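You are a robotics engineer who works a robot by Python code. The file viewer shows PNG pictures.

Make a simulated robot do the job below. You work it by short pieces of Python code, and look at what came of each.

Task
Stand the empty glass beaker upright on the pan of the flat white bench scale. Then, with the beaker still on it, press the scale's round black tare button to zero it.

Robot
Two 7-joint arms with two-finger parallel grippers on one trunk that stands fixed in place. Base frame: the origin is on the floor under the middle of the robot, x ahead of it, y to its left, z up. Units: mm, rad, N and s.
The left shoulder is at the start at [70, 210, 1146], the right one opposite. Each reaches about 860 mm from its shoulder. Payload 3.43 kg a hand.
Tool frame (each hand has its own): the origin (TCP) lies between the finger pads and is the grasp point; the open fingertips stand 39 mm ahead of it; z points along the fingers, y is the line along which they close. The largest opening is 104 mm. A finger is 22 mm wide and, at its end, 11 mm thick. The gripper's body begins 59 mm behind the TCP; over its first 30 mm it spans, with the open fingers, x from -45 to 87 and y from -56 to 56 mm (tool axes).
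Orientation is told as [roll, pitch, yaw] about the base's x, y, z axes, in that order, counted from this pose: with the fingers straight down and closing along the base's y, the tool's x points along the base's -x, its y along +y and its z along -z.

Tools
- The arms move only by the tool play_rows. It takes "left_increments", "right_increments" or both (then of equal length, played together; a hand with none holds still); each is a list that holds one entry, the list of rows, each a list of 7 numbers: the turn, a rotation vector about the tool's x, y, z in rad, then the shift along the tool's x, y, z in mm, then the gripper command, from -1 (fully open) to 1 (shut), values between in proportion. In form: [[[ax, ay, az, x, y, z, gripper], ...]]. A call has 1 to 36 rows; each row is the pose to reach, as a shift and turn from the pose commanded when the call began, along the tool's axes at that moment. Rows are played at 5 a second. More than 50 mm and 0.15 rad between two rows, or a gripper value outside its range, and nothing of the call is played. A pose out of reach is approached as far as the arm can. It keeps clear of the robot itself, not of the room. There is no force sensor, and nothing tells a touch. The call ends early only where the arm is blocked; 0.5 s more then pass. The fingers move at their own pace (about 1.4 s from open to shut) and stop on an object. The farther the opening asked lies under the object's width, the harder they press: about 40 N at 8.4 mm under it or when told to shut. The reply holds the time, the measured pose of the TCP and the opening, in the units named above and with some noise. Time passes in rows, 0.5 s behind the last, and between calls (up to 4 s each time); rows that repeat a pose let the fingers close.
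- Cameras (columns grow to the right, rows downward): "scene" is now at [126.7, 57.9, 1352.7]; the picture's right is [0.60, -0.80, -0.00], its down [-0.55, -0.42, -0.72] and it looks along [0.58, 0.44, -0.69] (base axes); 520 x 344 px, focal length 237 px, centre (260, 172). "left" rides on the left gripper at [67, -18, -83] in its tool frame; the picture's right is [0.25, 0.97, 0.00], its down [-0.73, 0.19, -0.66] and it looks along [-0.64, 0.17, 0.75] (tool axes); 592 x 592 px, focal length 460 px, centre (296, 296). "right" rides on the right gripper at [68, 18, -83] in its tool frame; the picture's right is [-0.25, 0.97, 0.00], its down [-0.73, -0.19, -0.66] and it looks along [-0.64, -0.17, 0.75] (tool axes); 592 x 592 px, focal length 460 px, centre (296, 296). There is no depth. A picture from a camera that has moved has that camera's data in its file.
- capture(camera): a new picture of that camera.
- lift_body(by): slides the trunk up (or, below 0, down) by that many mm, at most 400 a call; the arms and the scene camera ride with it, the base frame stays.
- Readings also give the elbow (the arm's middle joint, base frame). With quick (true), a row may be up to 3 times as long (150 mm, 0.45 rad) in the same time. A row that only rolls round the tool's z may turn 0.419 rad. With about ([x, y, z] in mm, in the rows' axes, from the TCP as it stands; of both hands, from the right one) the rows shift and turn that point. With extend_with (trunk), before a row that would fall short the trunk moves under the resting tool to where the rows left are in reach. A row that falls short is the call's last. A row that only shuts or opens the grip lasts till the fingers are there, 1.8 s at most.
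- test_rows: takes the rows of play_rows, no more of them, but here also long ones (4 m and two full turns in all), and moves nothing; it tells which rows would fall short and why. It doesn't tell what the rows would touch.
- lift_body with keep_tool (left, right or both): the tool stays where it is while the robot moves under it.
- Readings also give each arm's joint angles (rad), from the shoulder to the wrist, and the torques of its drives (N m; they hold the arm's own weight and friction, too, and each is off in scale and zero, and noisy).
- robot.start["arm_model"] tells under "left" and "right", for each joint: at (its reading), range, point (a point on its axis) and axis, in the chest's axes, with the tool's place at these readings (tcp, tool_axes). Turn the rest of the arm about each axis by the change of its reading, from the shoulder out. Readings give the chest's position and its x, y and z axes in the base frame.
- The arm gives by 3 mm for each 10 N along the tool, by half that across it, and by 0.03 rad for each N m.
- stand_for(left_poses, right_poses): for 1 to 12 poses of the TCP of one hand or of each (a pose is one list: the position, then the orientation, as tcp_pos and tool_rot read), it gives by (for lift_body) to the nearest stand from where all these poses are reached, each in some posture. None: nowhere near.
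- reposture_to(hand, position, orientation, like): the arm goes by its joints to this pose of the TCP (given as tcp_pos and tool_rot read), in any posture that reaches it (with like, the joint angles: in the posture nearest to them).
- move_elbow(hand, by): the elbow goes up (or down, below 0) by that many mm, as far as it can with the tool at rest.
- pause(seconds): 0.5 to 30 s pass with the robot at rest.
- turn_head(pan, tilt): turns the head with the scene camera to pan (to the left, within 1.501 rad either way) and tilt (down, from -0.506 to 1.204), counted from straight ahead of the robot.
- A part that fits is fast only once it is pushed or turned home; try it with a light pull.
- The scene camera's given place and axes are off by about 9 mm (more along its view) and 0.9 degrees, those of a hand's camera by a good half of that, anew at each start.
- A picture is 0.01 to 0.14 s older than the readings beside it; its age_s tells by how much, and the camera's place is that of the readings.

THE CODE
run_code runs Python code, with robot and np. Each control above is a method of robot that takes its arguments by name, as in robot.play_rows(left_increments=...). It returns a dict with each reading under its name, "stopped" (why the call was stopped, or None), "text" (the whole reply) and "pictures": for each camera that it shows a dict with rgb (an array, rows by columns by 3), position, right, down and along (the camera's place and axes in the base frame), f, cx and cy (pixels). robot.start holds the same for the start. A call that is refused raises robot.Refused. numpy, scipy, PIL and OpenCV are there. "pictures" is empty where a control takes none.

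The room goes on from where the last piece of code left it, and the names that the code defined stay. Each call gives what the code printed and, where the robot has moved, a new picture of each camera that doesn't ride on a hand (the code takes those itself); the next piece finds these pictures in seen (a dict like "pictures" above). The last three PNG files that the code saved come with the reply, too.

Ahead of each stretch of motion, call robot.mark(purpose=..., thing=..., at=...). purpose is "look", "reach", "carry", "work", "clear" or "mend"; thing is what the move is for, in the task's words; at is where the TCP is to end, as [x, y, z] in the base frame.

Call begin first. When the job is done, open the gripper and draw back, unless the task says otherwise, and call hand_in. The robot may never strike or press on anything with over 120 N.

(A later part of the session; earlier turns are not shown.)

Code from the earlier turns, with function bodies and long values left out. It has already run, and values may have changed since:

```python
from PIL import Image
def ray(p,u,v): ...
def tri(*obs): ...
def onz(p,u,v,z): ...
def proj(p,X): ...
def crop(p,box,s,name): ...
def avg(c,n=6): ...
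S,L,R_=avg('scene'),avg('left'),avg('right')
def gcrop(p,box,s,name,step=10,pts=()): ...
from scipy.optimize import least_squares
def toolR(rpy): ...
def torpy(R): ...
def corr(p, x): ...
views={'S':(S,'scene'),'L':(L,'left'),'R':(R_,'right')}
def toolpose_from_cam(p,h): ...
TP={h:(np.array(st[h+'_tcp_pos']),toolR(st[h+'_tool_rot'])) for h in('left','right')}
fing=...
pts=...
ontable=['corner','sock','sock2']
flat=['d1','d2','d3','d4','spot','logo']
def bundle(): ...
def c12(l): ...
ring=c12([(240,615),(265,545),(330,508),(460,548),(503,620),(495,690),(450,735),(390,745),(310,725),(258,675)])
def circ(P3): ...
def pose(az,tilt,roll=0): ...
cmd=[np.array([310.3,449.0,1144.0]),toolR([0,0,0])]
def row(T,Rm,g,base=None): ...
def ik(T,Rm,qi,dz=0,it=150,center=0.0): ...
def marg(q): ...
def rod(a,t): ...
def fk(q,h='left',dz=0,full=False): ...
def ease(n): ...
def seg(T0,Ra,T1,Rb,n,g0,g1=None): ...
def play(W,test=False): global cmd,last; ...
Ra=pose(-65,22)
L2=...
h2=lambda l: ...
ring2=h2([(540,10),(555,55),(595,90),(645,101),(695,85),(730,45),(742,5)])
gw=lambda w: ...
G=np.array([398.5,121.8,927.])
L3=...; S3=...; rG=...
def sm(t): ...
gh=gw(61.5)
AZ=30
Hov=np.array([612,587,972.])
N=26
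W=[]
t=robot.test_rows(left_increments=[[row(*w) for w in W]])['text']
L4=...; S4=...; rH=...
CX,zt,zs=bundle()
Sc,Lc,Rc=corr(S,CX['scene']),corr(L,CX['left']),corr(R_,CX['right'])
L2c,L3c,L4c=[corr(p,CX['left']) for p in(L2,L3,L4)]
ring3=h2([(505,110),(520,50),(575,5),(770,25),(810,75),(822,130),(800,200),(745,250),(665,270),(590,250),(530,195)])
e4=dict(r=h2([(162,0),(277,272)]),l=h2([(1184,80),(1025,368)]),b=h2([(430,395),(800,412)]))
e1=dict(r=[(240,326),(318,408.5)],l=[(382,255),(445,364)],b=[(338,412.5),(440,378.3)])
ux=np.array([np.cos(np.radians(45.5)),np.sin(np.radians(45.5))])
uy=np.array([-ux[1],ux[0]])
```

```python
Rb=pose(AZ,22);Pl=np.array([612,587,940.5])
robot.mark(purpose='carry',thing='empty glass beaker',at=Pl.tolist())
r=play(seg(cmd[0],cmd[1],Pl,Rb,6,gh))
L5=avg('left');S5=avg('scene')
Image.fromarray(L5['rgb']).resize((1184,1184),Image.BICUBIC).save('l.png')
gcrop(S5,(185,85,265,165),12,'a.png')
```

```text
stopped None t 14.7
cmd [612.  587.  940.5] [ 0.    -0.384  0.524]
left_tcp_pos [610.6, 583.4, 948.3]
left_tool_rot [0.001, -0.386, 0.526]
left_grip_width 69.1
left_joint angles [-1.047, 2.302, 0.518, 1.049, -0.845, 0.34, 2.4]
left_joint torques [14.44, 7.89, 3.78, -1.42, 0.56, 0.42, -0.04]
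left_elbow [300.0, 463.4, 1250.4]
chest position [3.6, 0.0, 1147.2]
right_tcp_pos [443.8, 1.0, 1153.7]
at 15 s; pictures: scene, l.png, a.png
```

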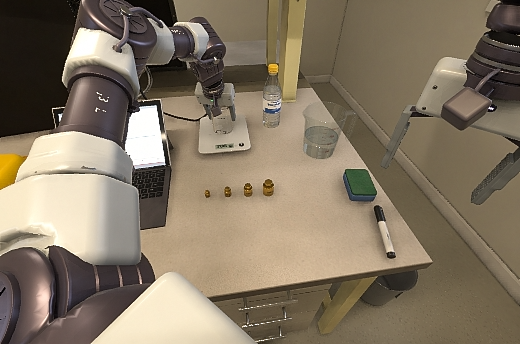

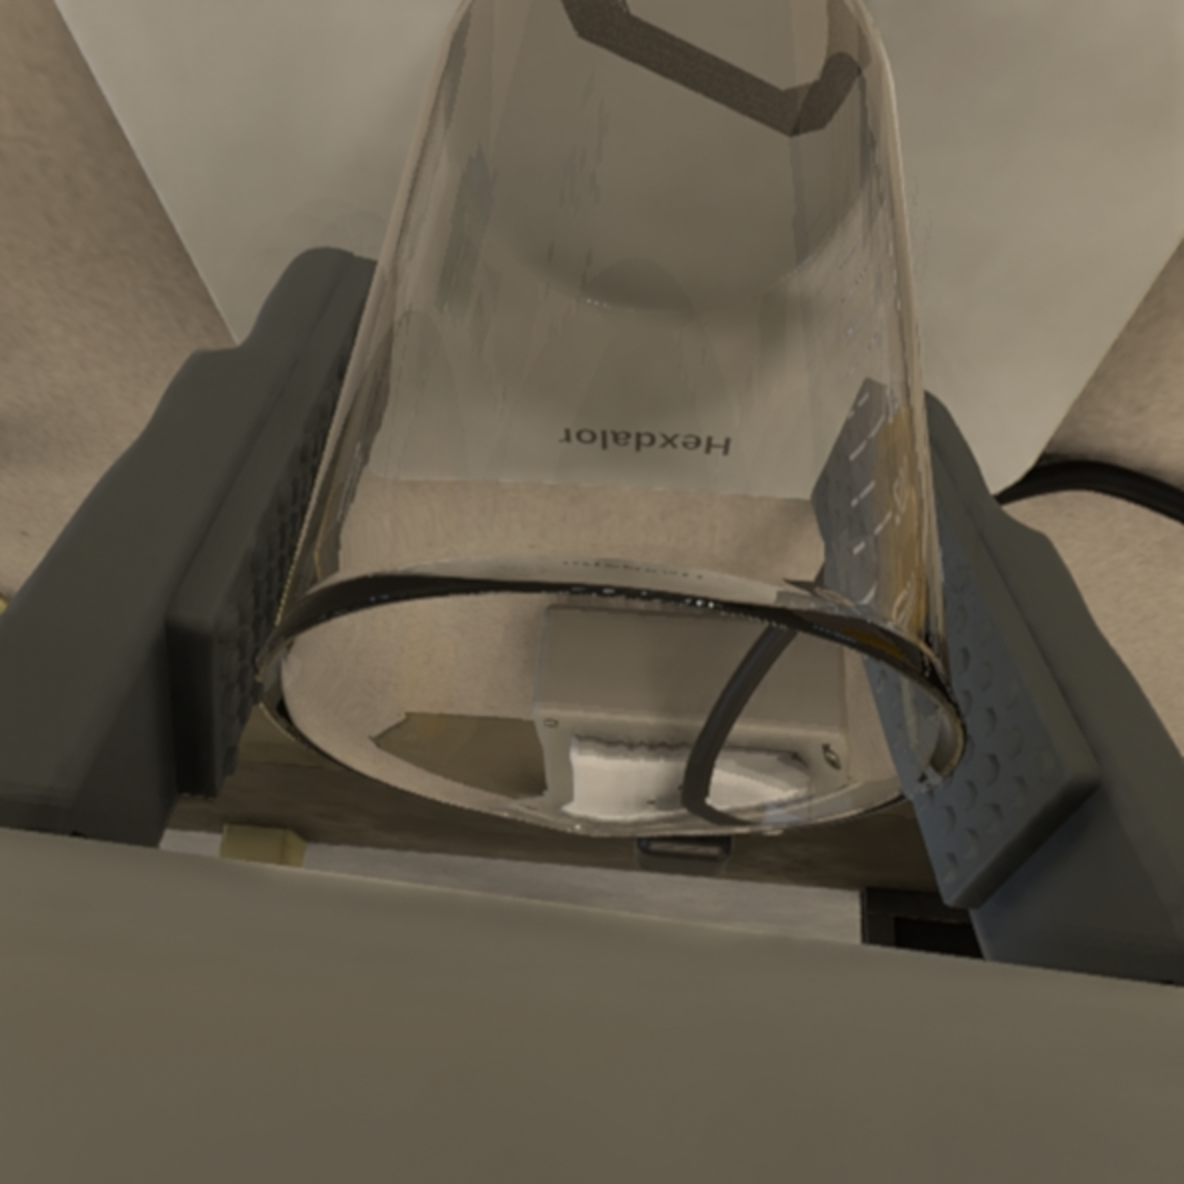

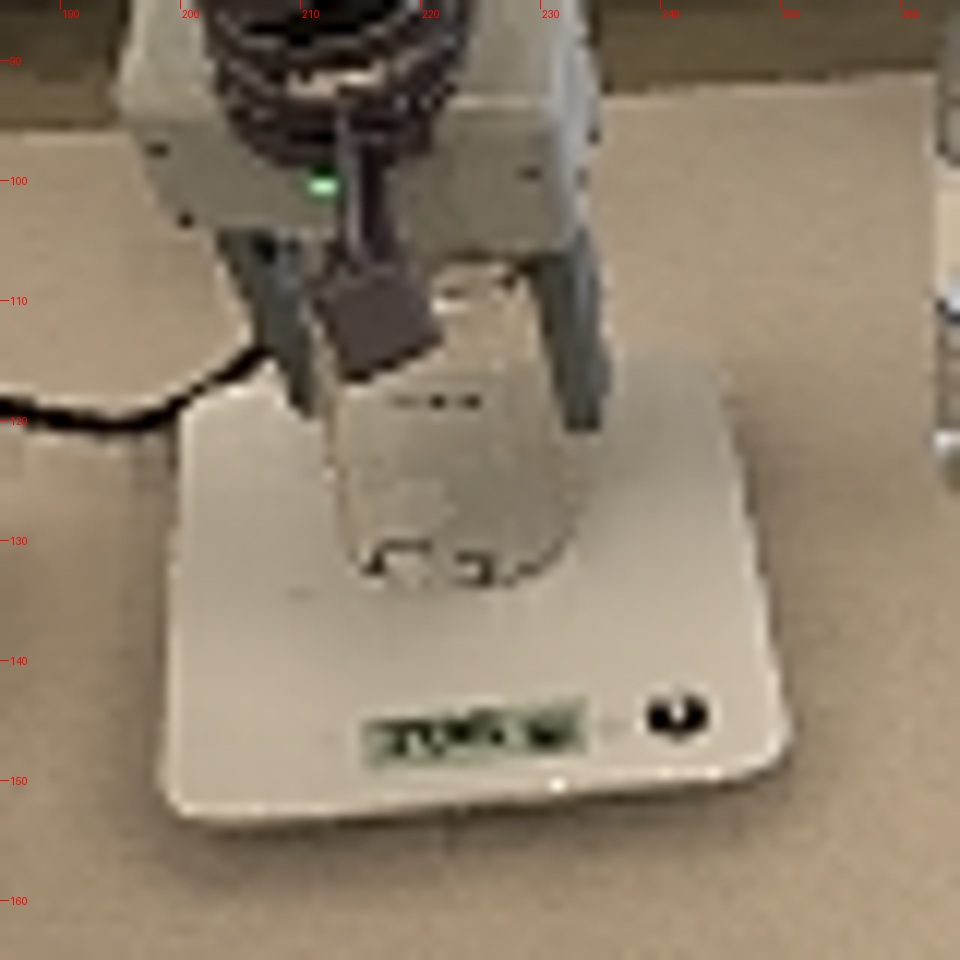

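```python
fa=np.array([np.cos(np.radians(AZ)),np.sin(np.radians(AZ)),0]);fl=np.array([-fa[1],fa[0],0]);up=np.array([0,0,1.])
P1=Pl+[-0.5,-1,5.5]
Back=P1-fa*85+up*32
robot.mark(purpose='clear',thing='empty glass beaker',at=Back.round(0).tolist())
W=[(Pl+[-0.3,-0.5,3.5],Rb,gh),(P1,Rb,gh),(P1,Rb,gw(94))]+seg(P1,Rb,Back,Rb,7,gw(94))
t=robot.test_rows(left_increments=[[row(*w) for w in W]])['text'];print(t)
if 'every row is in reach' in t:
    r=play(W);rB=r
    L6=avg('left');S6=avg('scene')
    Image.fromarray(L6['rgb']).resize((1184,1184),Image.BICUBIC).save('l.png')
    gcrop(S6,(185,85,265,165),12,'a.png')
```

```text
every row is in reach
stopped None t 17.4
cmd [537.9 543.5 978. ] [ 0.    -0.384  0.524]
left_tcp_pos [535.8, 539.9, 980.6]
left_tool_rot [-0.001, -0.383, 0.53]
left_grip_width 94.3
left_joint angles [-0.71, 2.122, 0.497, 1.548, -1.044, 0.105, 2.52]
left_joint torques [13.5, 11.57, 6.56, -1.8, 0.72, -0.45, -0.17]
left_elbow [218.6, 506.9, 1277.0]
chest position [4.4, 2.3, 1146.7]
right_tcp_pos [446.6, 1.3, 1153.5]
at 17 s; pictures: scene, l.png, a.png
```

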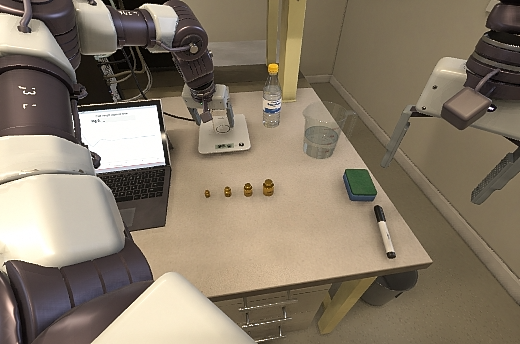

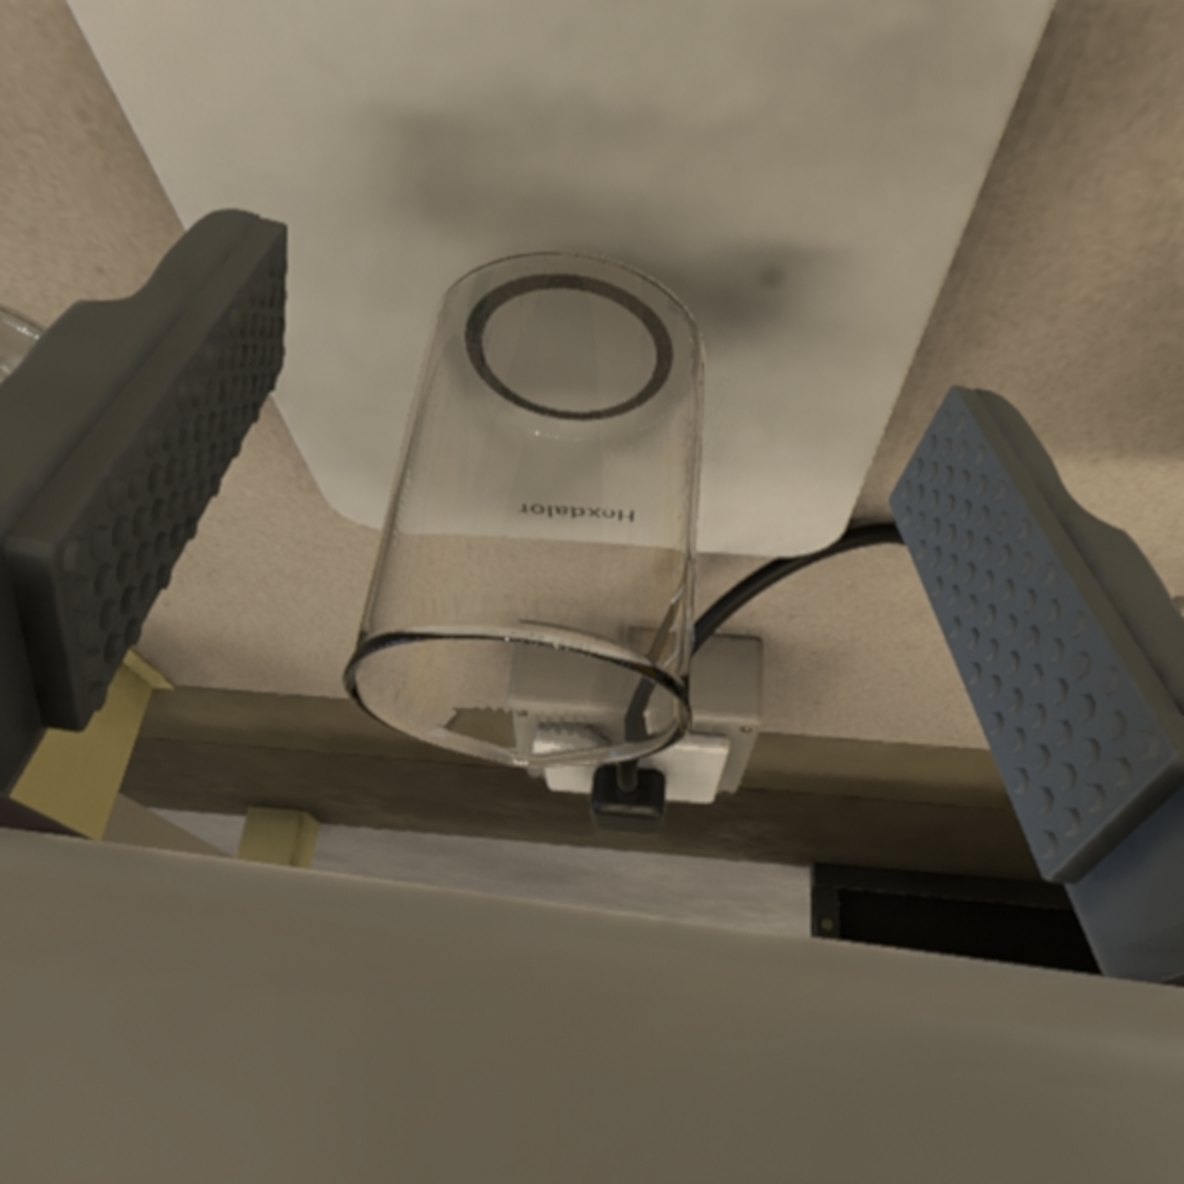

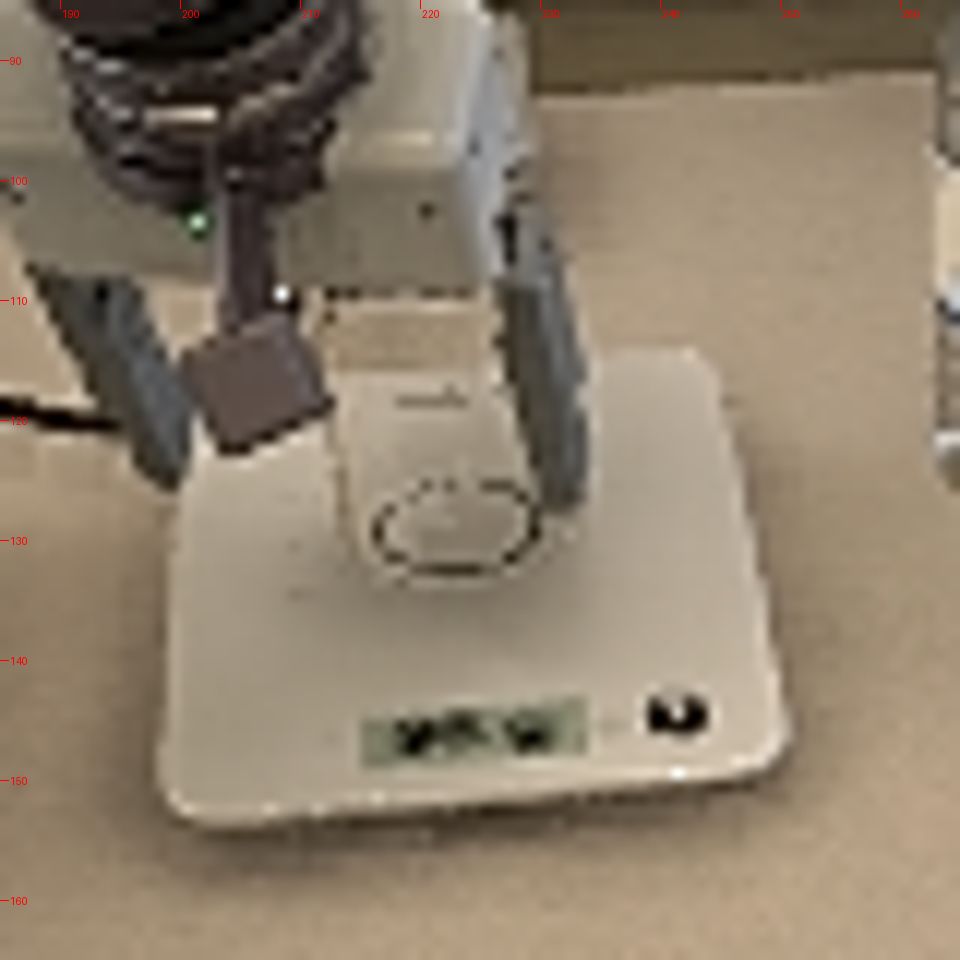

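```python
views['L5']=(L5,'left');views['L6']=(L6,'left')
pts['logo']['L5']=(322.7,220.3);pts['logo']['L6']=(288.5,256)
pts['spot']['L6']=(385,138)
pts['screw2']['L6']=(373,365);pts['screw1'].pop('L4',None);pts.pop('screw1')
pts['sock']['L6']=(381,318)
pts['ringT']={'S':(280+372/12,195+627/12),'L2':(321.5,-3)};pts.pop('ringT')
def bundle2(verbose=True):
    names=list(pts);vn=list(views)
    X0=[tri(*[(views[v][0],*uv) for v,uv in pts[n].items()])[0] for n in names]
    nv=6*len(vn)
    x0=np.concatenate([np.zeros(18),np.zeros(6),[860,879],np.zeros(nv),np.ravel(X0)])
    ci={'scene':0,'left':6,'right':12}
    def cams(x):
        C0={v:corr(p,x[ci[c]:ci[c]+6]) for v,(p,c) in views.items()}
        return C0,{v:corr(C0[v],x[26+6*i:32+6*i]) for i,v in enumerate(vn)}
    def f(x):
        C0,C=cams(x)
        r=[x[0:3]/[5,5,8],x[3:6]/0.011,x[6:9]/4,x[9:12]/0.008,x[12:15]/4,x[15:18]/0.008,x[18:24]/1.0,(x[26:26+nv].reshape(-1,6)/[.7,.7,.7,.002,.002,.002]).ravel()]
        for v,h,t,uv,s in fing:
            T,Rm=TP[h];T=T+(x[18:21] if h=='left' else x[21:24])
            r.append((proj(C0[v],T+Rm@np.array(t))-uv)/s)
        X=dict(zip(names,x[26+nv:].reshape(-1,3)))
        for n in names:
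            for v,uv in pts[n].items(): r.append((proj(C[v],X[n])-uv)/(0.6 if v[0]=='S' else 1.0))
        r.append([(X[n][2]-x[24])/1.0 for n in ontable]);r.append([(X[n][2]-x[25])/0.3 for n in flat]);r.append([(x[25]-x[24]-19.3)/1.0])
        return np.concatenate(r)
    s=least_squares(f,x0,x_scale='jac')
    sd=np.sqrt(np.diag(np.linalg.inv(s.jac.T@s.jac)))
    print('cost',2*s.cost,len(s.fun)-len(x0));print(s.x[:18].reshape(3,6).round(3),s.x[24:26].round(1),sd[24:26].round(1))
    X={n:s.x[26+nv+3*i:29+nv+3*i] for i,n in enumerate(names)}
    for i,n in enumerate(names):
        if n in('button','d1','d2','d3','d4','spot','logo','corner','sock'):print(n,X[n].round(1),sd[26+nv+3*i:29+nv+3*i].round(1))
    return {c:s.x[i:i+6] for c,i in ci.items()},s.x[24],s.x[25],cams(s.x)[1],X
CX,zt,zs,C,X=bundle2()
print('button on pan plane',onz(C['L'],262,316,zs+1),onz(C['S'],241.4,144.1,zs+1))
```

```text
cost 49.56421271972589 74
[[-2.867e+00  5.646e+00 -8.905e+00 -9.000e-03  7.000e-03  1.000e-02]
 [-3.107e+00  4.619e+00  4.194e+00  0.000e+00 -1.000e-02  4.000e-03]
 [ 3.800e-02 -3.180e-01  7.140e-01 -0.000e+00 -5.000e-03  3.000e-03]] [859.3 878.1] [2.4 2.4]
button [580.2 474.5 877.6] [3.8 2.  4.2]
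d1 [527.7 541.9 878.1] [1.8 1.9 2.4]
d2 [570.2 500.3 878.1] [2.  1.8 2.4]
d3 [552.9 483.6 878.1] [2.  1.7 2.4]
d4 [511.1 525.7 878.1] [1.8 1.9 2.4]
spot [559.4 597.7 878. ] [1.4 1.9 2.4]
logo [663.3 636.2 878.1] [2.  2.  2.4]
sock [697.4 773.4 859.3] [2.5 3.4 2.5]
corner [ 526.3 -107.2  859.6] [2.  2.1 2.3]
button on pan plane [578.8 474.3 879.1] [578.8 473.2 879.1]
at 17 s; pictures: none, as the robot has not moved
```

```python
tipo=Rb@np.array([11,0,39.])
Hb=np.array([579,474,905.])-tipo+[1.5,2.5,-1.5]
W=seg(cmd[0],cmd[1],Hb,Rb,9,1,1)
t=robot.test_rows(left_increments=[[row(*w) for w in W+[(Hb-[0,0,30],Rb,1)]]])['text'];print(t)
if 'every row is in reach' in t:
    robot.mark(purpose='reach',thing='round black tare button',at=Hb.round(0).tolist())
    r=play(W);rHb=r
    L7=avg('left');S7=avg('scene')
    Image.fromarray(L7['rgb']).resize((1184,1184),Image.BICUBIC).save('l.png')
    gcrop(S7,(185,85,275,165),12,'a.png')
```

```text
every row is in reach
stopped None t 19.7
cmd [576.7 474.3 943.8] [ 0.    -0.384  0.524]
left_tcp_pos [574.8, 471.4, 945.8]
left_tool_rot [0.002, -0.382, 0.521]
left_grip_width 0.0
left_joint angles [-0.895, 2.269, 0.581, 1.574, -0.96, 0.061, 2.716]
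left_joint torques [17.05, 7.87, 6.09, -2.18, 0.49, -0.41, -0.07]
left_elbow [272.5, 469.7, 1280.2]
chest position [4.7, 2.1, 1146.7]
right_tcp_pos [446.3, 1.4, 1153.7]
at 20 s; pictures: scene, l.png, a.png
```

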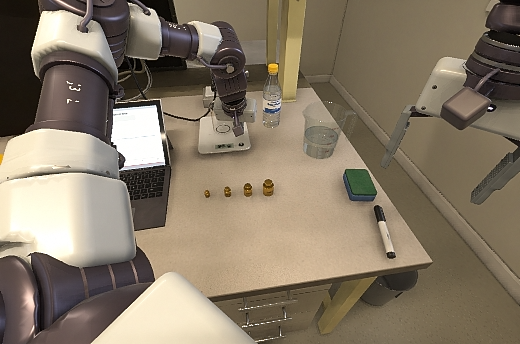

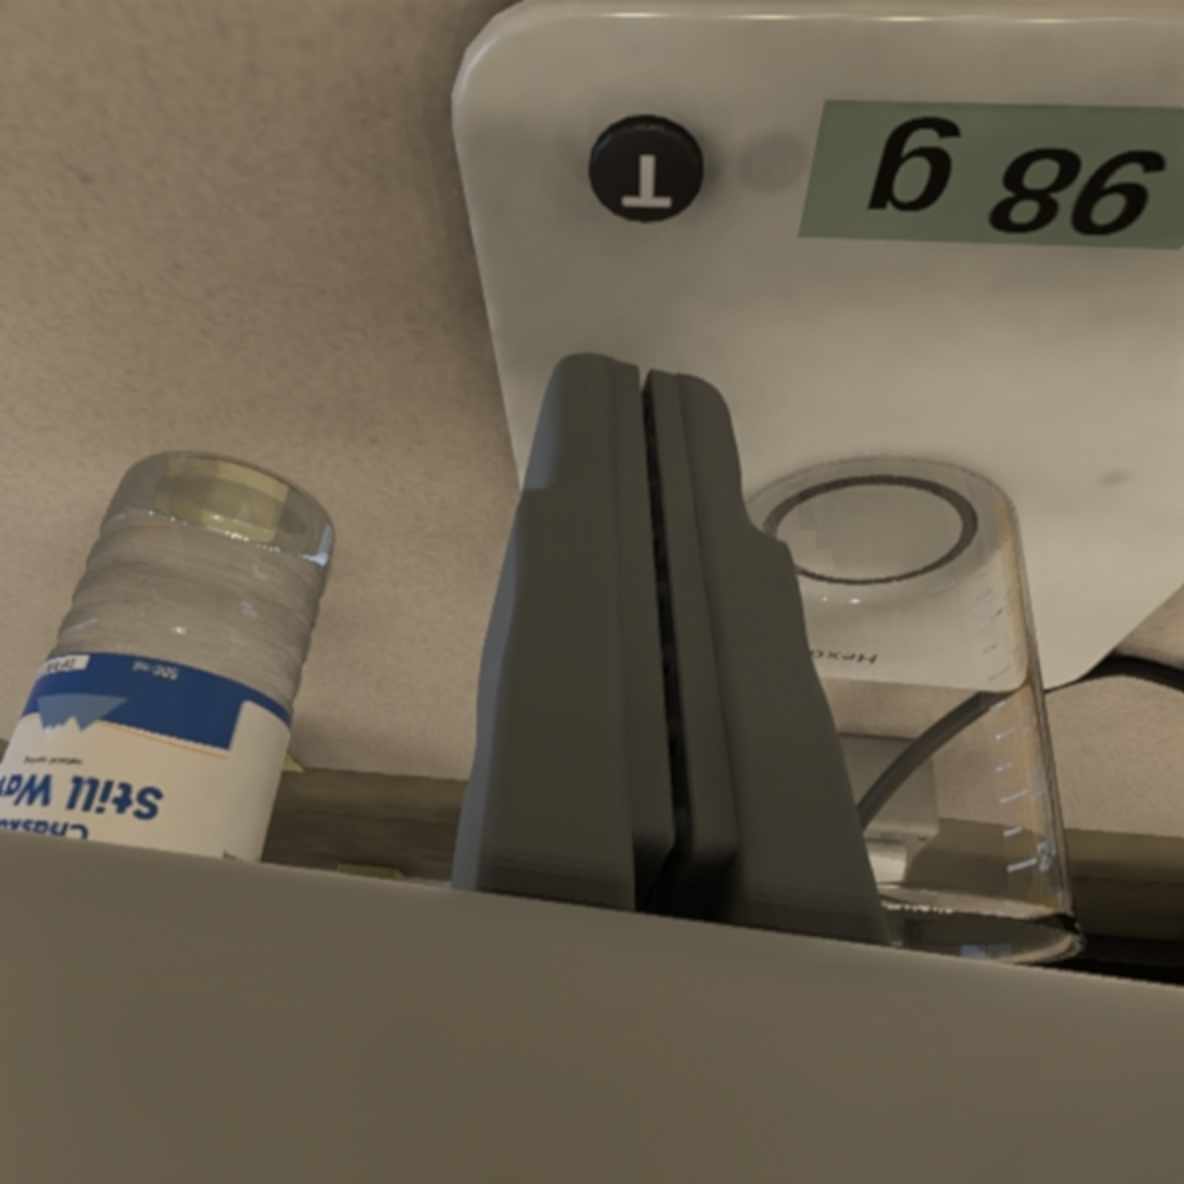

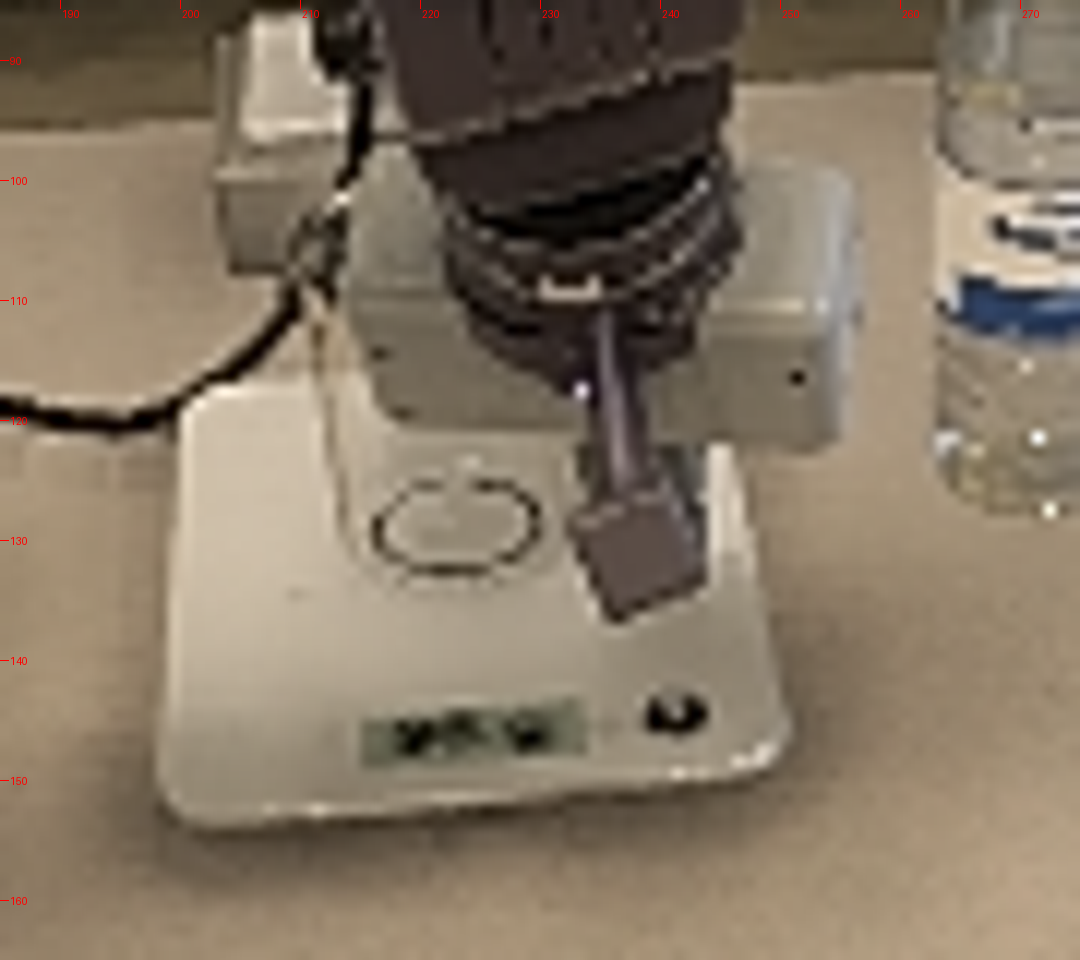

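```python
views['L7']=(L7,'left')
pts['button']['L7']=(323.2,86.7);pts['button']['L']=(262,316.5)
pts['d2']['L7']=(399.3,118.3);pts['d3']['L7']=(412.7,50.2);pts['spot']['L7']=(557,238.7);pts['d1']['L7']=(590,124.5)
CX,zt,zs,C,X=bundle2()
Tm=np.array(rHb['left_tcp_pos']);Rm=toolR(rHb['left_tool_rot'])
E=Tm+Rm@np.array([11,0,39.]);print('tip edge',E.round(1),'proj',proj(C['L7'],E).round(1))
for z in(zs,zs+2,zs+4):print(round(z,1),onz(C['L7'],323.2,86.7,z),onz(C['L7'],294.5,86,z),onz(C['L7'],352,86,z),onz(C['L7'],323,57,z),onz(C['L7'],323,111,z))
gcrop(L7,(260,40,400,210),7,'a.png',pts=[proj(C['L7'],E),proj(C['L7'],np.r_[E[:2],zs+3])])
```

```text
cost 50.8592915024164 84
[[-2.960e+00  5.638e+00 -9.017e+00 -9.000e-03  7.000e-03  1.000e-02]
 [-3.043e+00  4.527e+00  4.060e+00 -0.000e+00 -1.000e-02  4.000e-03]
 [ 2.000e-02 -3.080e-01  6.870e-01 -0.000e+00 -5.000e-03  3.000e-03]] [859.3 878.1] [1.9 1.7]
button [579.5 474.8 878.9] [2.1 1.6 3.1]
d1 [527.9 542.4 878.1] [1.1 1.4 1.7]
d2 [570.1 500.6 878. ] [1.3 1.2 1.8]
d3 [553.4 483.9 878. ] [1.2 1.2 1.8]
d4 [511.1 525.9 878. ] [1.5 1.6 1.8]
spot [559.  597.7 878. ] [1.1 1.5 1.7]
logo [663.2 636.3 878.1] [1.5 1.6 1.8]
sock [697.3 773.6 859.2] [2.3 2.8 2.1]
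corner [ 526.3 -107.1  859.7] [1.8 1.9 1.9]
tip edge [578.5 473.6 905.5] proj [316.3 146.6]
878.1 [580.  475.2 878.1] [586.3 468.9 878.1] [573.3 481.  878.1] [573.1 468.1 878.1] [586.4 481.7 878.1]
880.1 [578.8 474.2 880.1] [585.  468.  880.1] [572.3 479.9 880.1] [572.  467.2 880.1] [585.1 480.6 880.1]
882.1 [577.6 473.2 882.1] [583.8 467.1 882.1] [571.2 478.8 882.1] [571.  466.3 882.1] [583.8 479.5 882.1]
at 20 s; pictures: a.png
```

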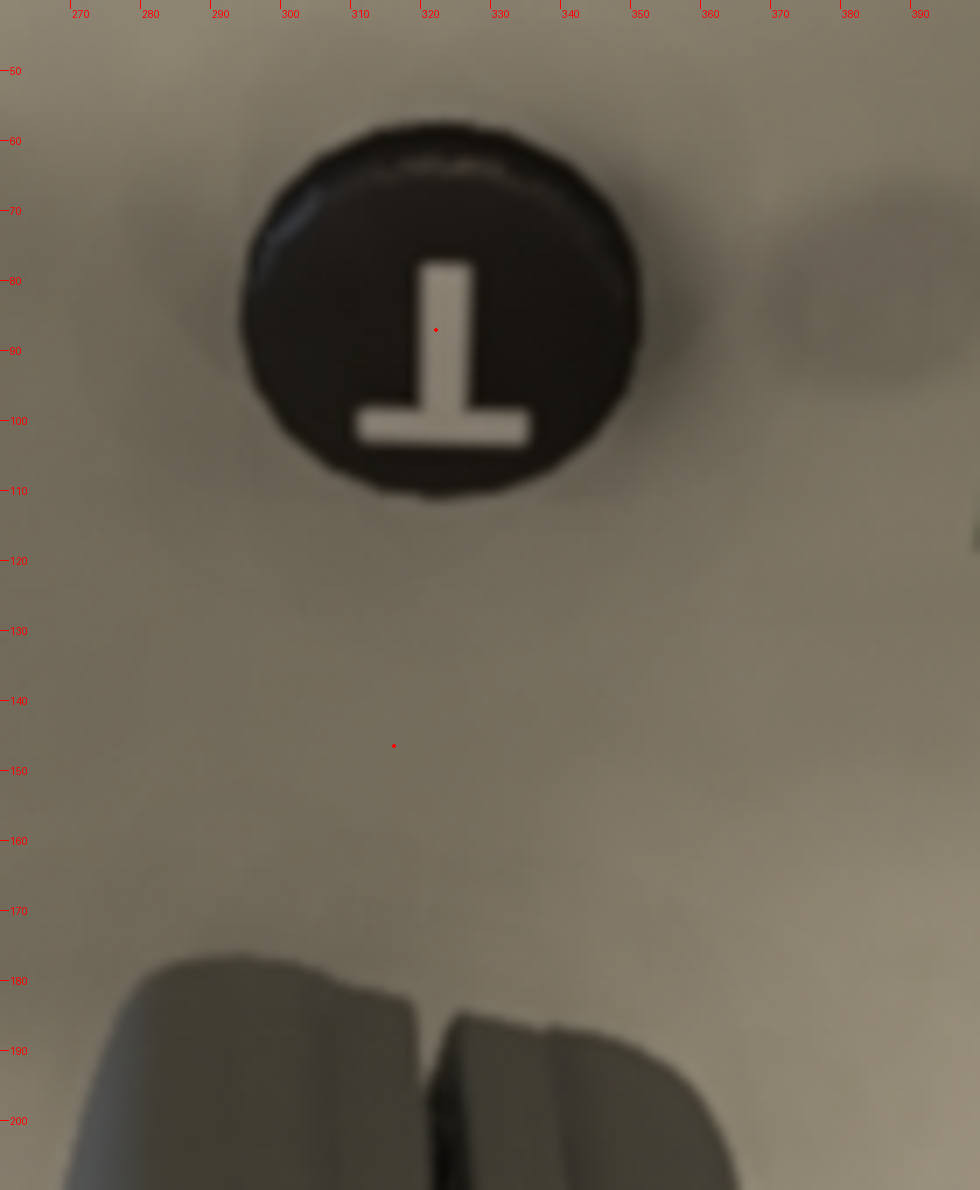

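```python
def intool(p,rd,u,v,x=None,y=None):
    T=np.array(rd['left_tcp_pos']);Rm=toolR(rd['left_tool_rot'])
    o,d=ray(corr(p,CX['left']),u,v);o=Rm.T@(o-T);d=Rm.T@d
    k=(x-o[0])/d[0] if x is not None else (y-o[1])/d[1]
    return (o+k*d).round(1)
print('open',intool(L,robot.start,490,194,x=11),intool(L,robot.start,126.5,105.5,x=11),intool(L,robot.start,457,250,x=-11),intool(L,robot.start,126,179,x=-11))
print('94',intool(L6,rB,477,193,x=11),intool(L6,rB,143.5,112,x=11),intool(L6,rB,445,250,x=-11))
print('69',intool(L3,rG,434,189.5,x=11),intool(L3,rG,406,248,x=-11))
print('shut',intool(L7,rHb,319,183,x=11),intool(L7,rHb,325.5,185,x=11),intool(L7,rHb,280,179,x=11),intool(L7,rHb,358,195,x=11))
print('pad rear: 94',intool(L6,rB,27,272,x=11),intool(L6,rB,40,364,x=-11),intool(L6,rB,527,441,x=-11),' shut',intool(L7,rHb,337,420,x=11))
```

```text
open [11.  52.9 39. ] [ 11.  -51.7  39.5] [-11.  54.  41.] [-11.  -52.   40.4]
94 [11.  46.3 34.1] [ 11.  -45.9  34.4] [-11.  48.  37.]
69 [11.  30.2 26. ] [-11.   32.4  30.6]
shut [11.   0.4 17.9] [11.   2.1 17.6] [11.  -9.2 15.3] [11.  10.2 16.4]
pad rear: 94 [ 11.  -46.1 -30.8] [-11.  -46.9 -30.2] [-11.   49.  -30.7]  shut [ 11.    0.7 -48.9]
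at 20 s; pictures: none, as the robot has not moved
```

```python
def tips(p,rd,w,zs_):
    T=np.array(rd['left_tcp_pos']);Rm=toolR(rd['left_tool_rot']);pc=corr(p,CX['scene'])
    return [proj(pc,T+Rm@np.array([x,y*(w/2+8),z])) for z in zs_ for x in(11,-11) for y in(-1,)]
a=tips(S3,rG,69,(26,39));print(np.round(a,1));gcrop(S3,(290,220,340,275),14,'a.png',pts=a)
b=tips(S4,rH,69,(26,39));print(np.round(b,1));gcrop(S4,(200,80,250,135),14,'b.png',pts=b)
c=tips(S7,rHb,0,(18,39));print(np.round(c,1));gcrop(S7,(215,105,265,155),14,'c.png',pts=c)
```

```text
[[311.8 256.5]
 [322.9 256.5]
 [313.3 259.7]
 [324.2 259.8]]
[[233.4 112.5]
 [234.3 107.2]
 [233.9 114.9]
 [234.8 109.7]]
[[242.6 134.2]
 [243.5 128.3]
 [243.3 137.9]
 [244.2 132.1]]
at 20 s; pictures: a.png, b.png, c.png
```

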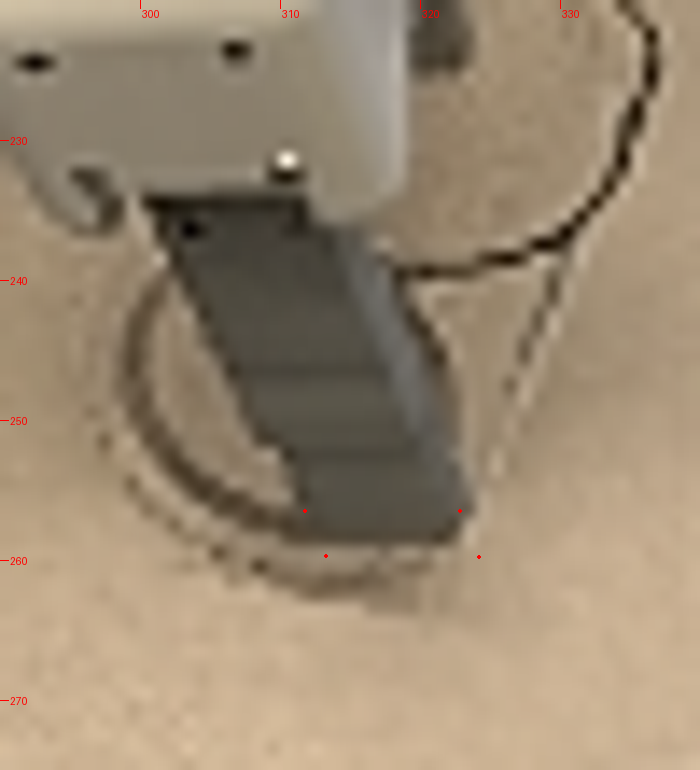

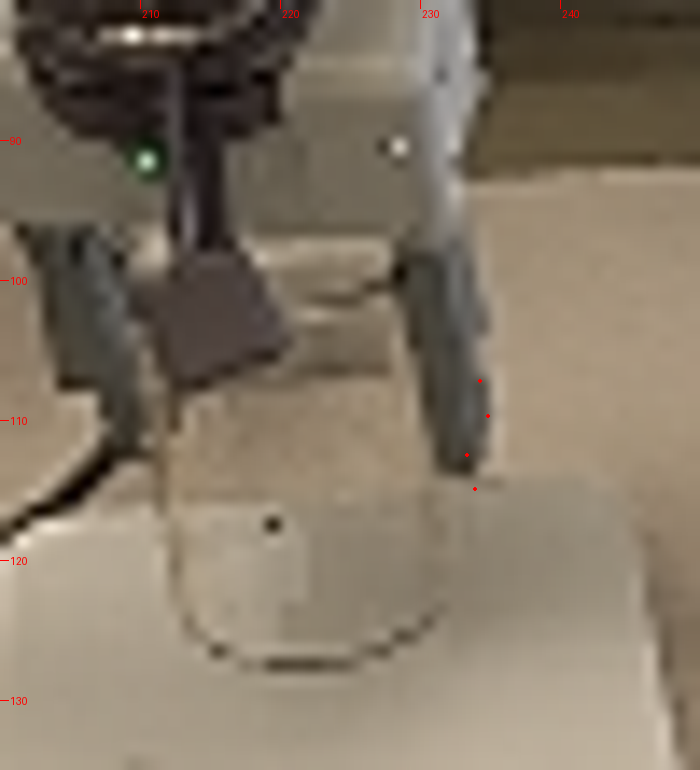

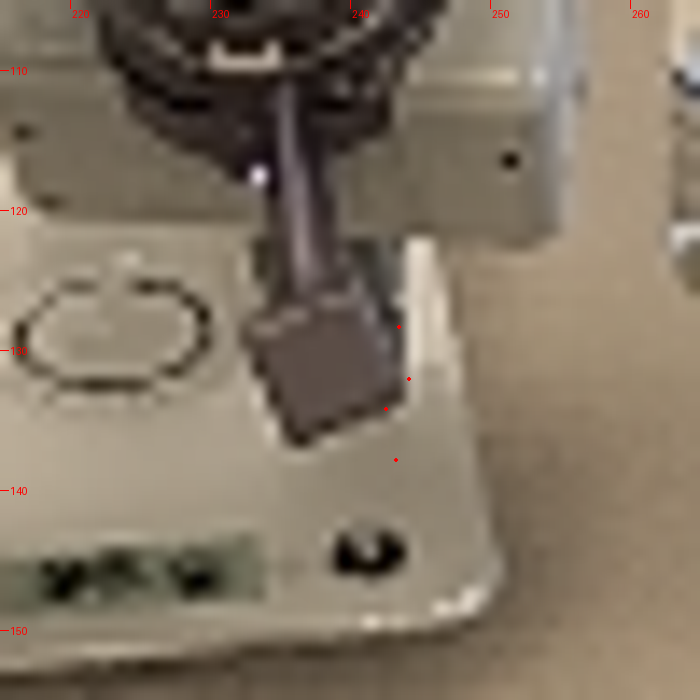

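```python
off=Hb-np.array(rHb['left_tcp_pos']);print(off)
Bt=np.array([578.6,474.1,881.])
tipo=Rb@np.array([10.5,0.8,18.])
Touch=Bt-tipo+off
Near=Touch+[0,0,7]
robot.mark(purpose='reach',thing='round black tare button',at=Near.round(0).tolist())
r=play(seg(cmd[0],cmd[1],Near,Rb,5,1));rN=r
L8=avg('left');S8=avg('scene')
Image.fromarray(L8['rgb']).resize((1184,1184),Image.BICUBIC).save('l.png')
gcrop(S8,(195,95,275,175),12,'a.png')
```

```text
[ 1.88027827  2.89468263 -2.01915714]
stopped None t 21.2
cmd [583.5 477.8 906.6] [ 0.    -0.384  0.524]
left_tcp_pos [580.4, 476.3, 908.9]
left_tool_rot [0.002, -0.382, 0.521]
left_grip_width 0.0
left_joint angles [-0.991, 2.272, 0.578, 1.538, -0.883, 0.028, 2.71]
left_joint torques [17.43, 6.79, 6.09, -1.81, 0.53, -0.5, -0.06]
left_elbow [284.9, 468.5, 1259.4]
chest position [4.8, 2.1, 1146.7]
right_tcp_pos [446.4, 1.2, 1153.6]
at 21 s; pictures: scene, l.png, a.png
```

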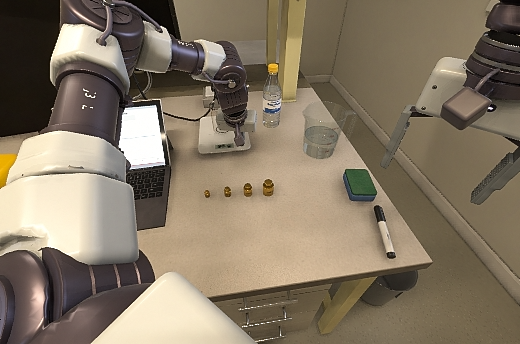

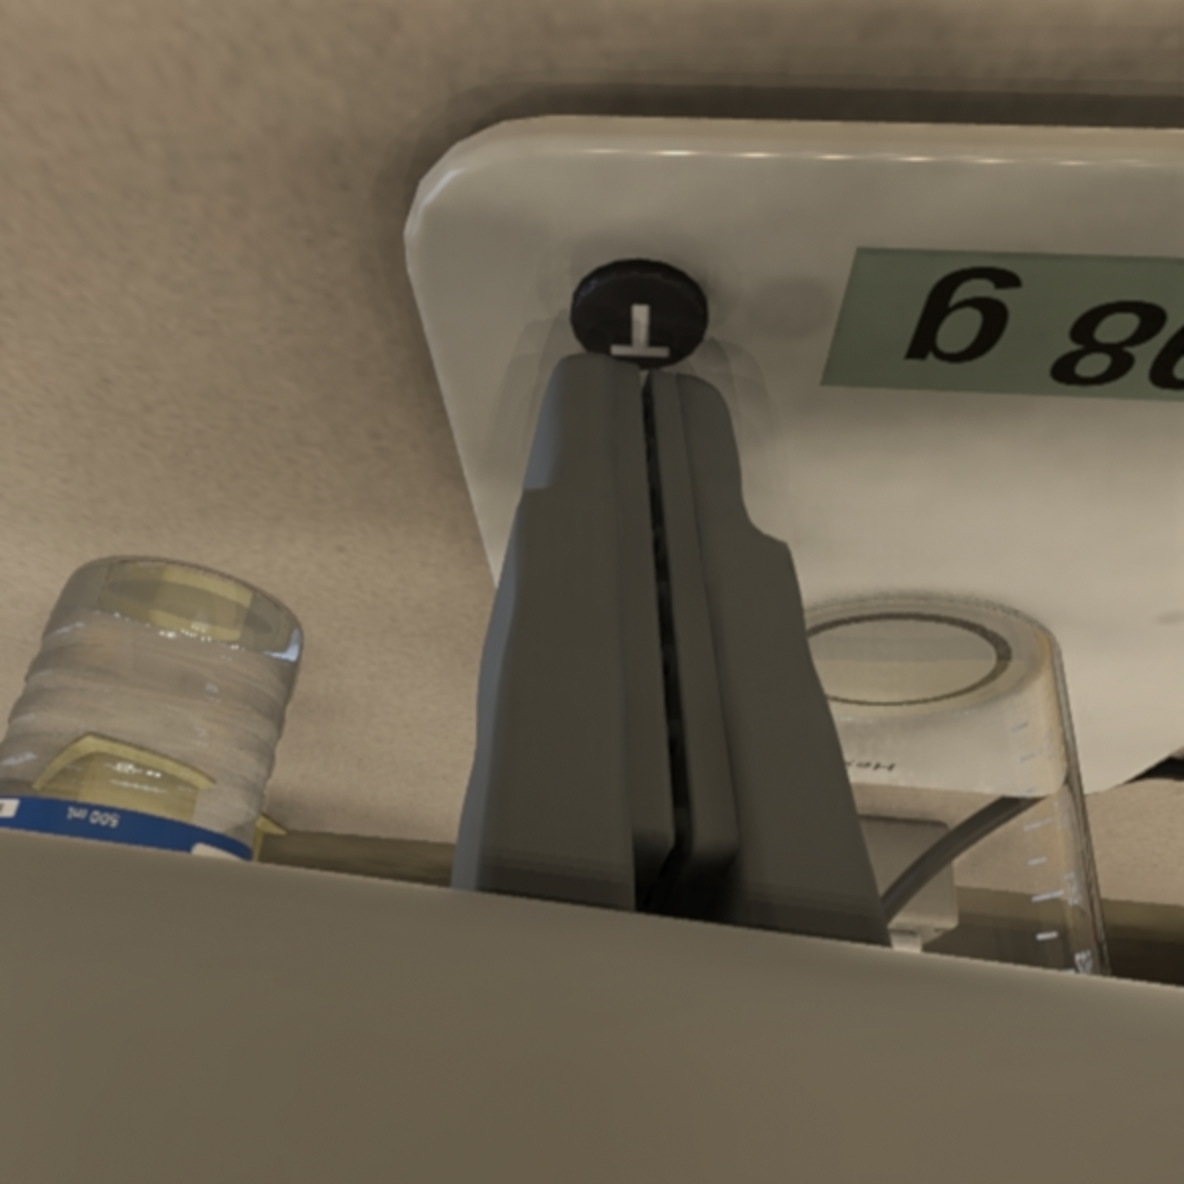

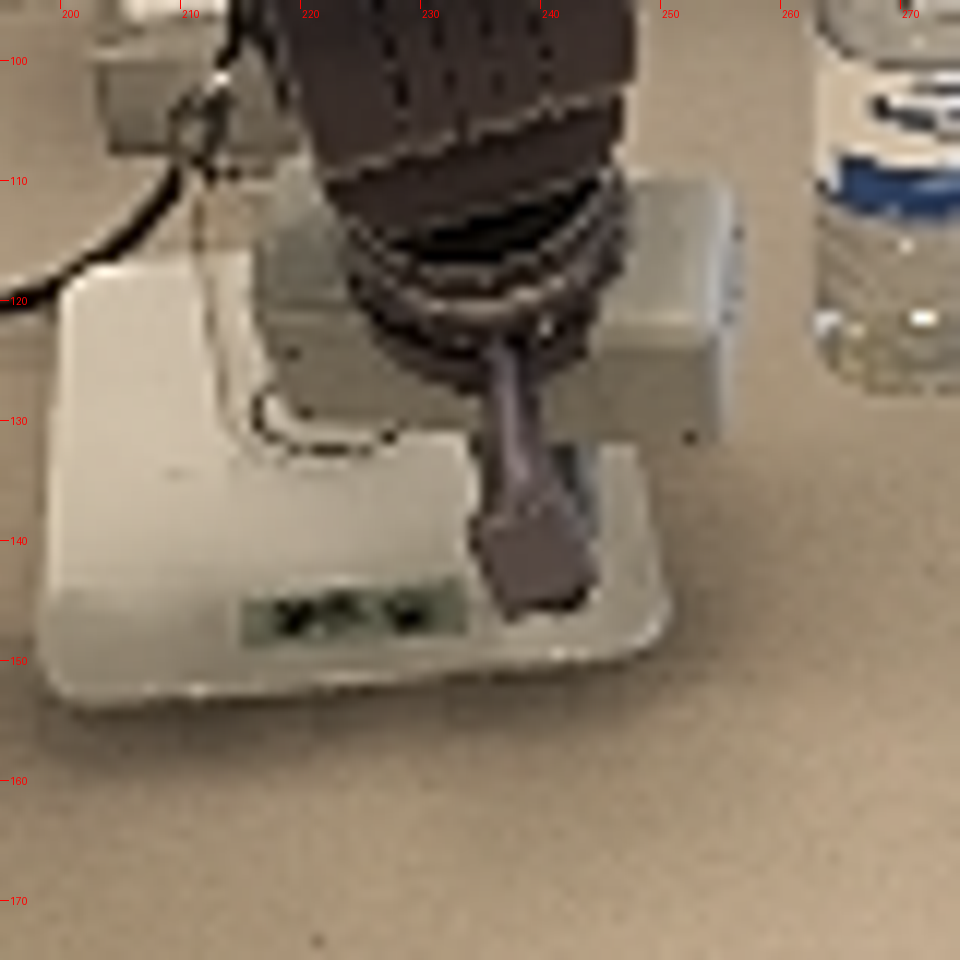

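```python
Dn=Touch+[0.5,-0.3,-7];Upp=Touch+[0,0,35]-fa*6
robot.mark(purpose='work',thing='round black tare button',at=Dn.round(0).tolist())
W=seg(cmd[0],Rb,Dn,Rb,4,1)+[(Dn,Rb,1)]*2+seg(Dn,Rb,Upp,Rb,5,1)
r=play(W);rP=r
L9=avg('left',3);S9=avg('scene',3)
Image.fromarray(L9['rgb']).resize((1184,1184),Image.BICUBIC).save('l.png')
gcrop(S9,(190,95,270,175),12,'a.png')
```

```text
stopped None t 23.7
cmd [578.3 474.8 934.6] [ 0.    -0.384  0.524]
left_tcp_pos [575.8, 472.4, 935.6]
left_tool_rot [0.002, -0.382, 0.521]
left_grip_width 0.0
left_joint angles [-0.92, 2.269, 0.576, 1.569, -0.937, 0.052, 2.716]
left_joint torques [17.06, 8.29, 6.25, -2.31, 0.33, -0.37, -0.09]
left_elbow [276.7, 471.6, 1273.8]
chest position [4.8, 2.1, 1146.7]
right_tcp_pos [446.6, 1.4, 1153.7]
at 24 s; pictures: scene, l.png, a.png
```

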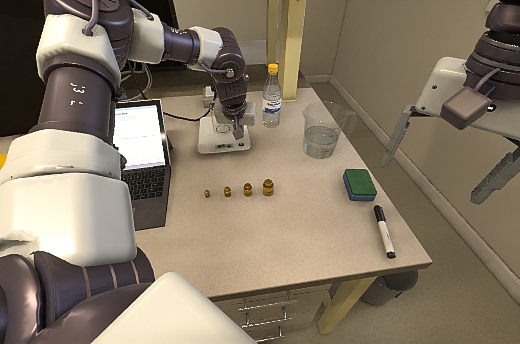

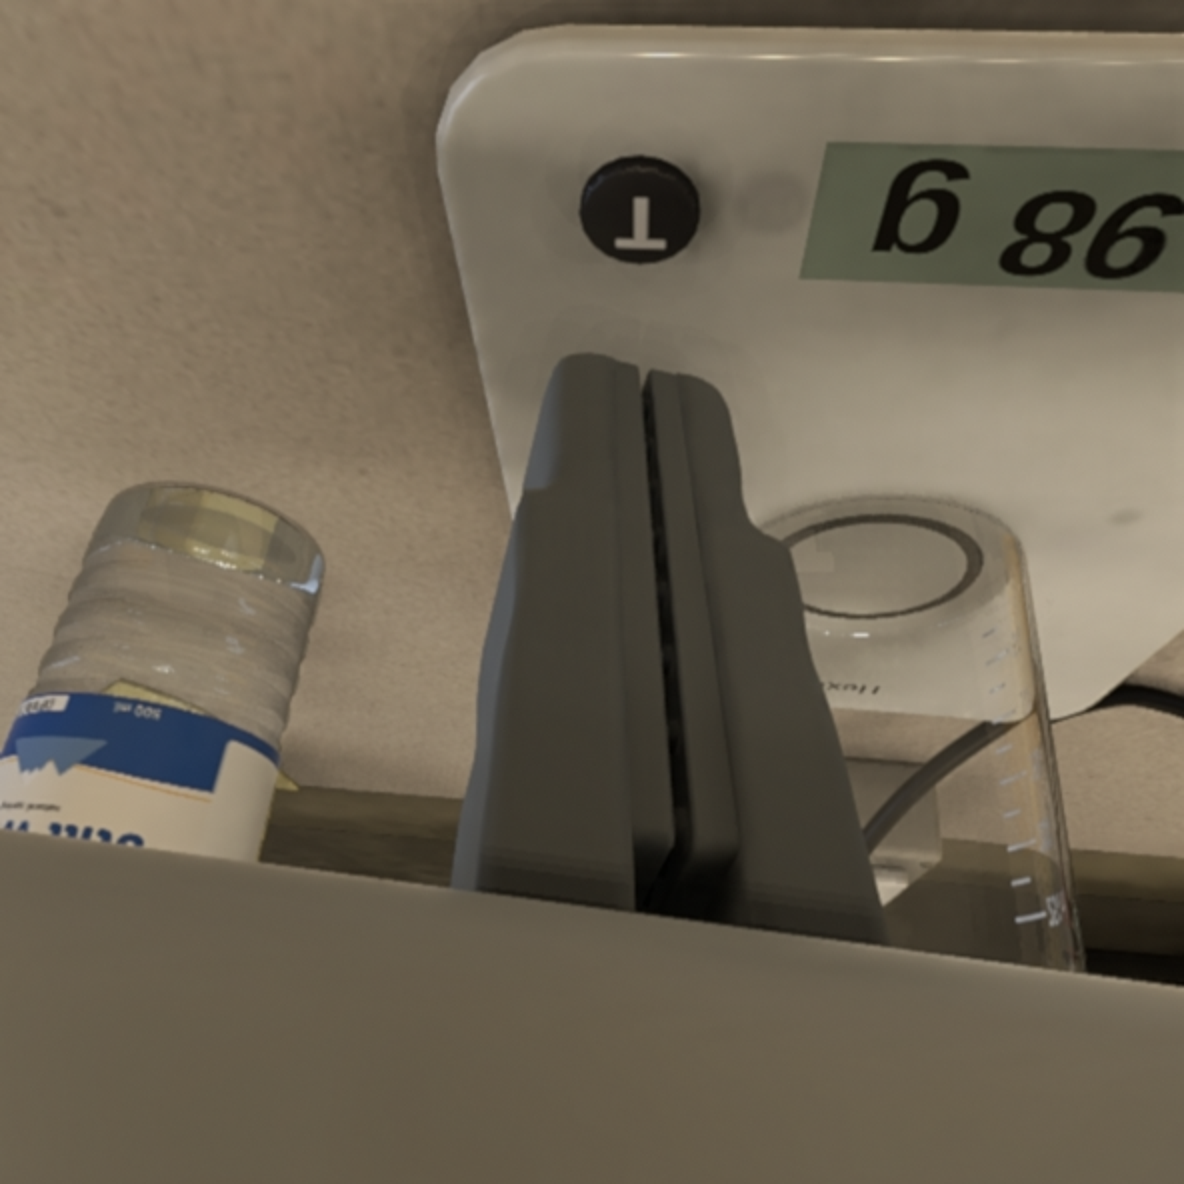

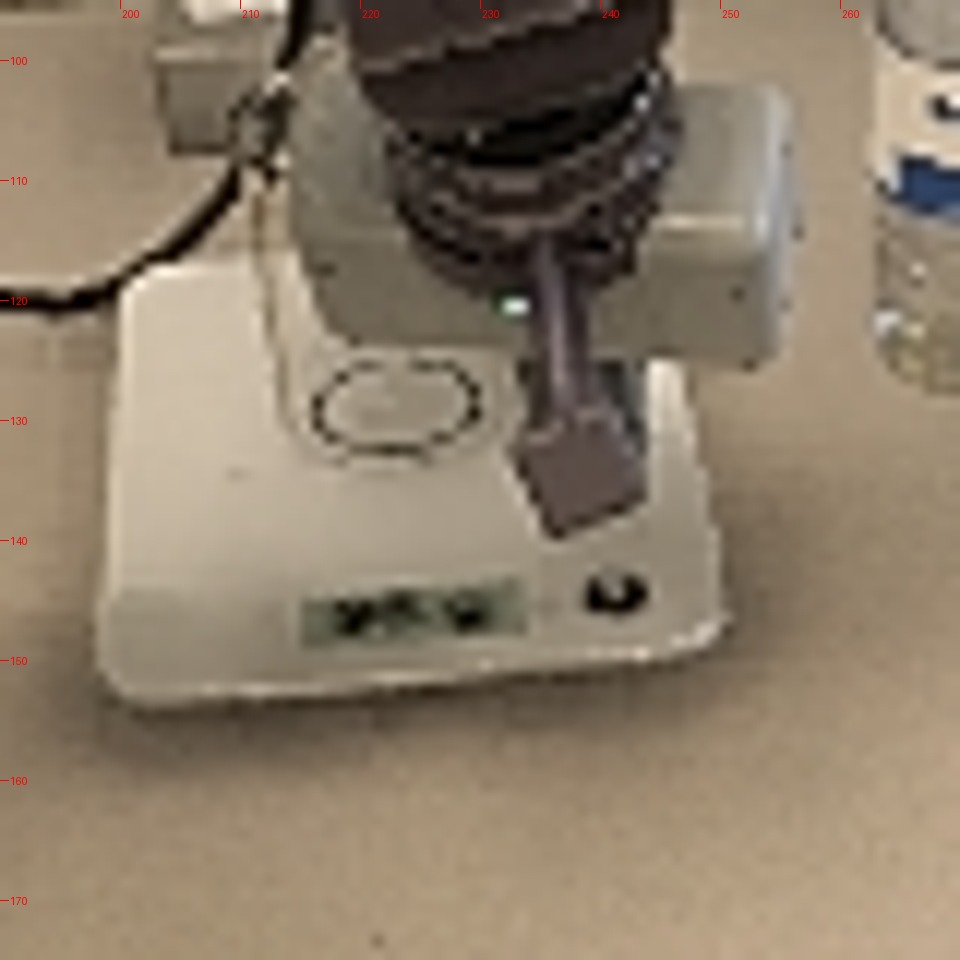

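```python
r=robot.pause(seconds=1.5);print(r['time_s'])
L10=avg('left',2)
Image.fromarray(L10['rgb']).save('l.png')
```

```text
25.2
at 25 s; pictures: scene, l.png
```

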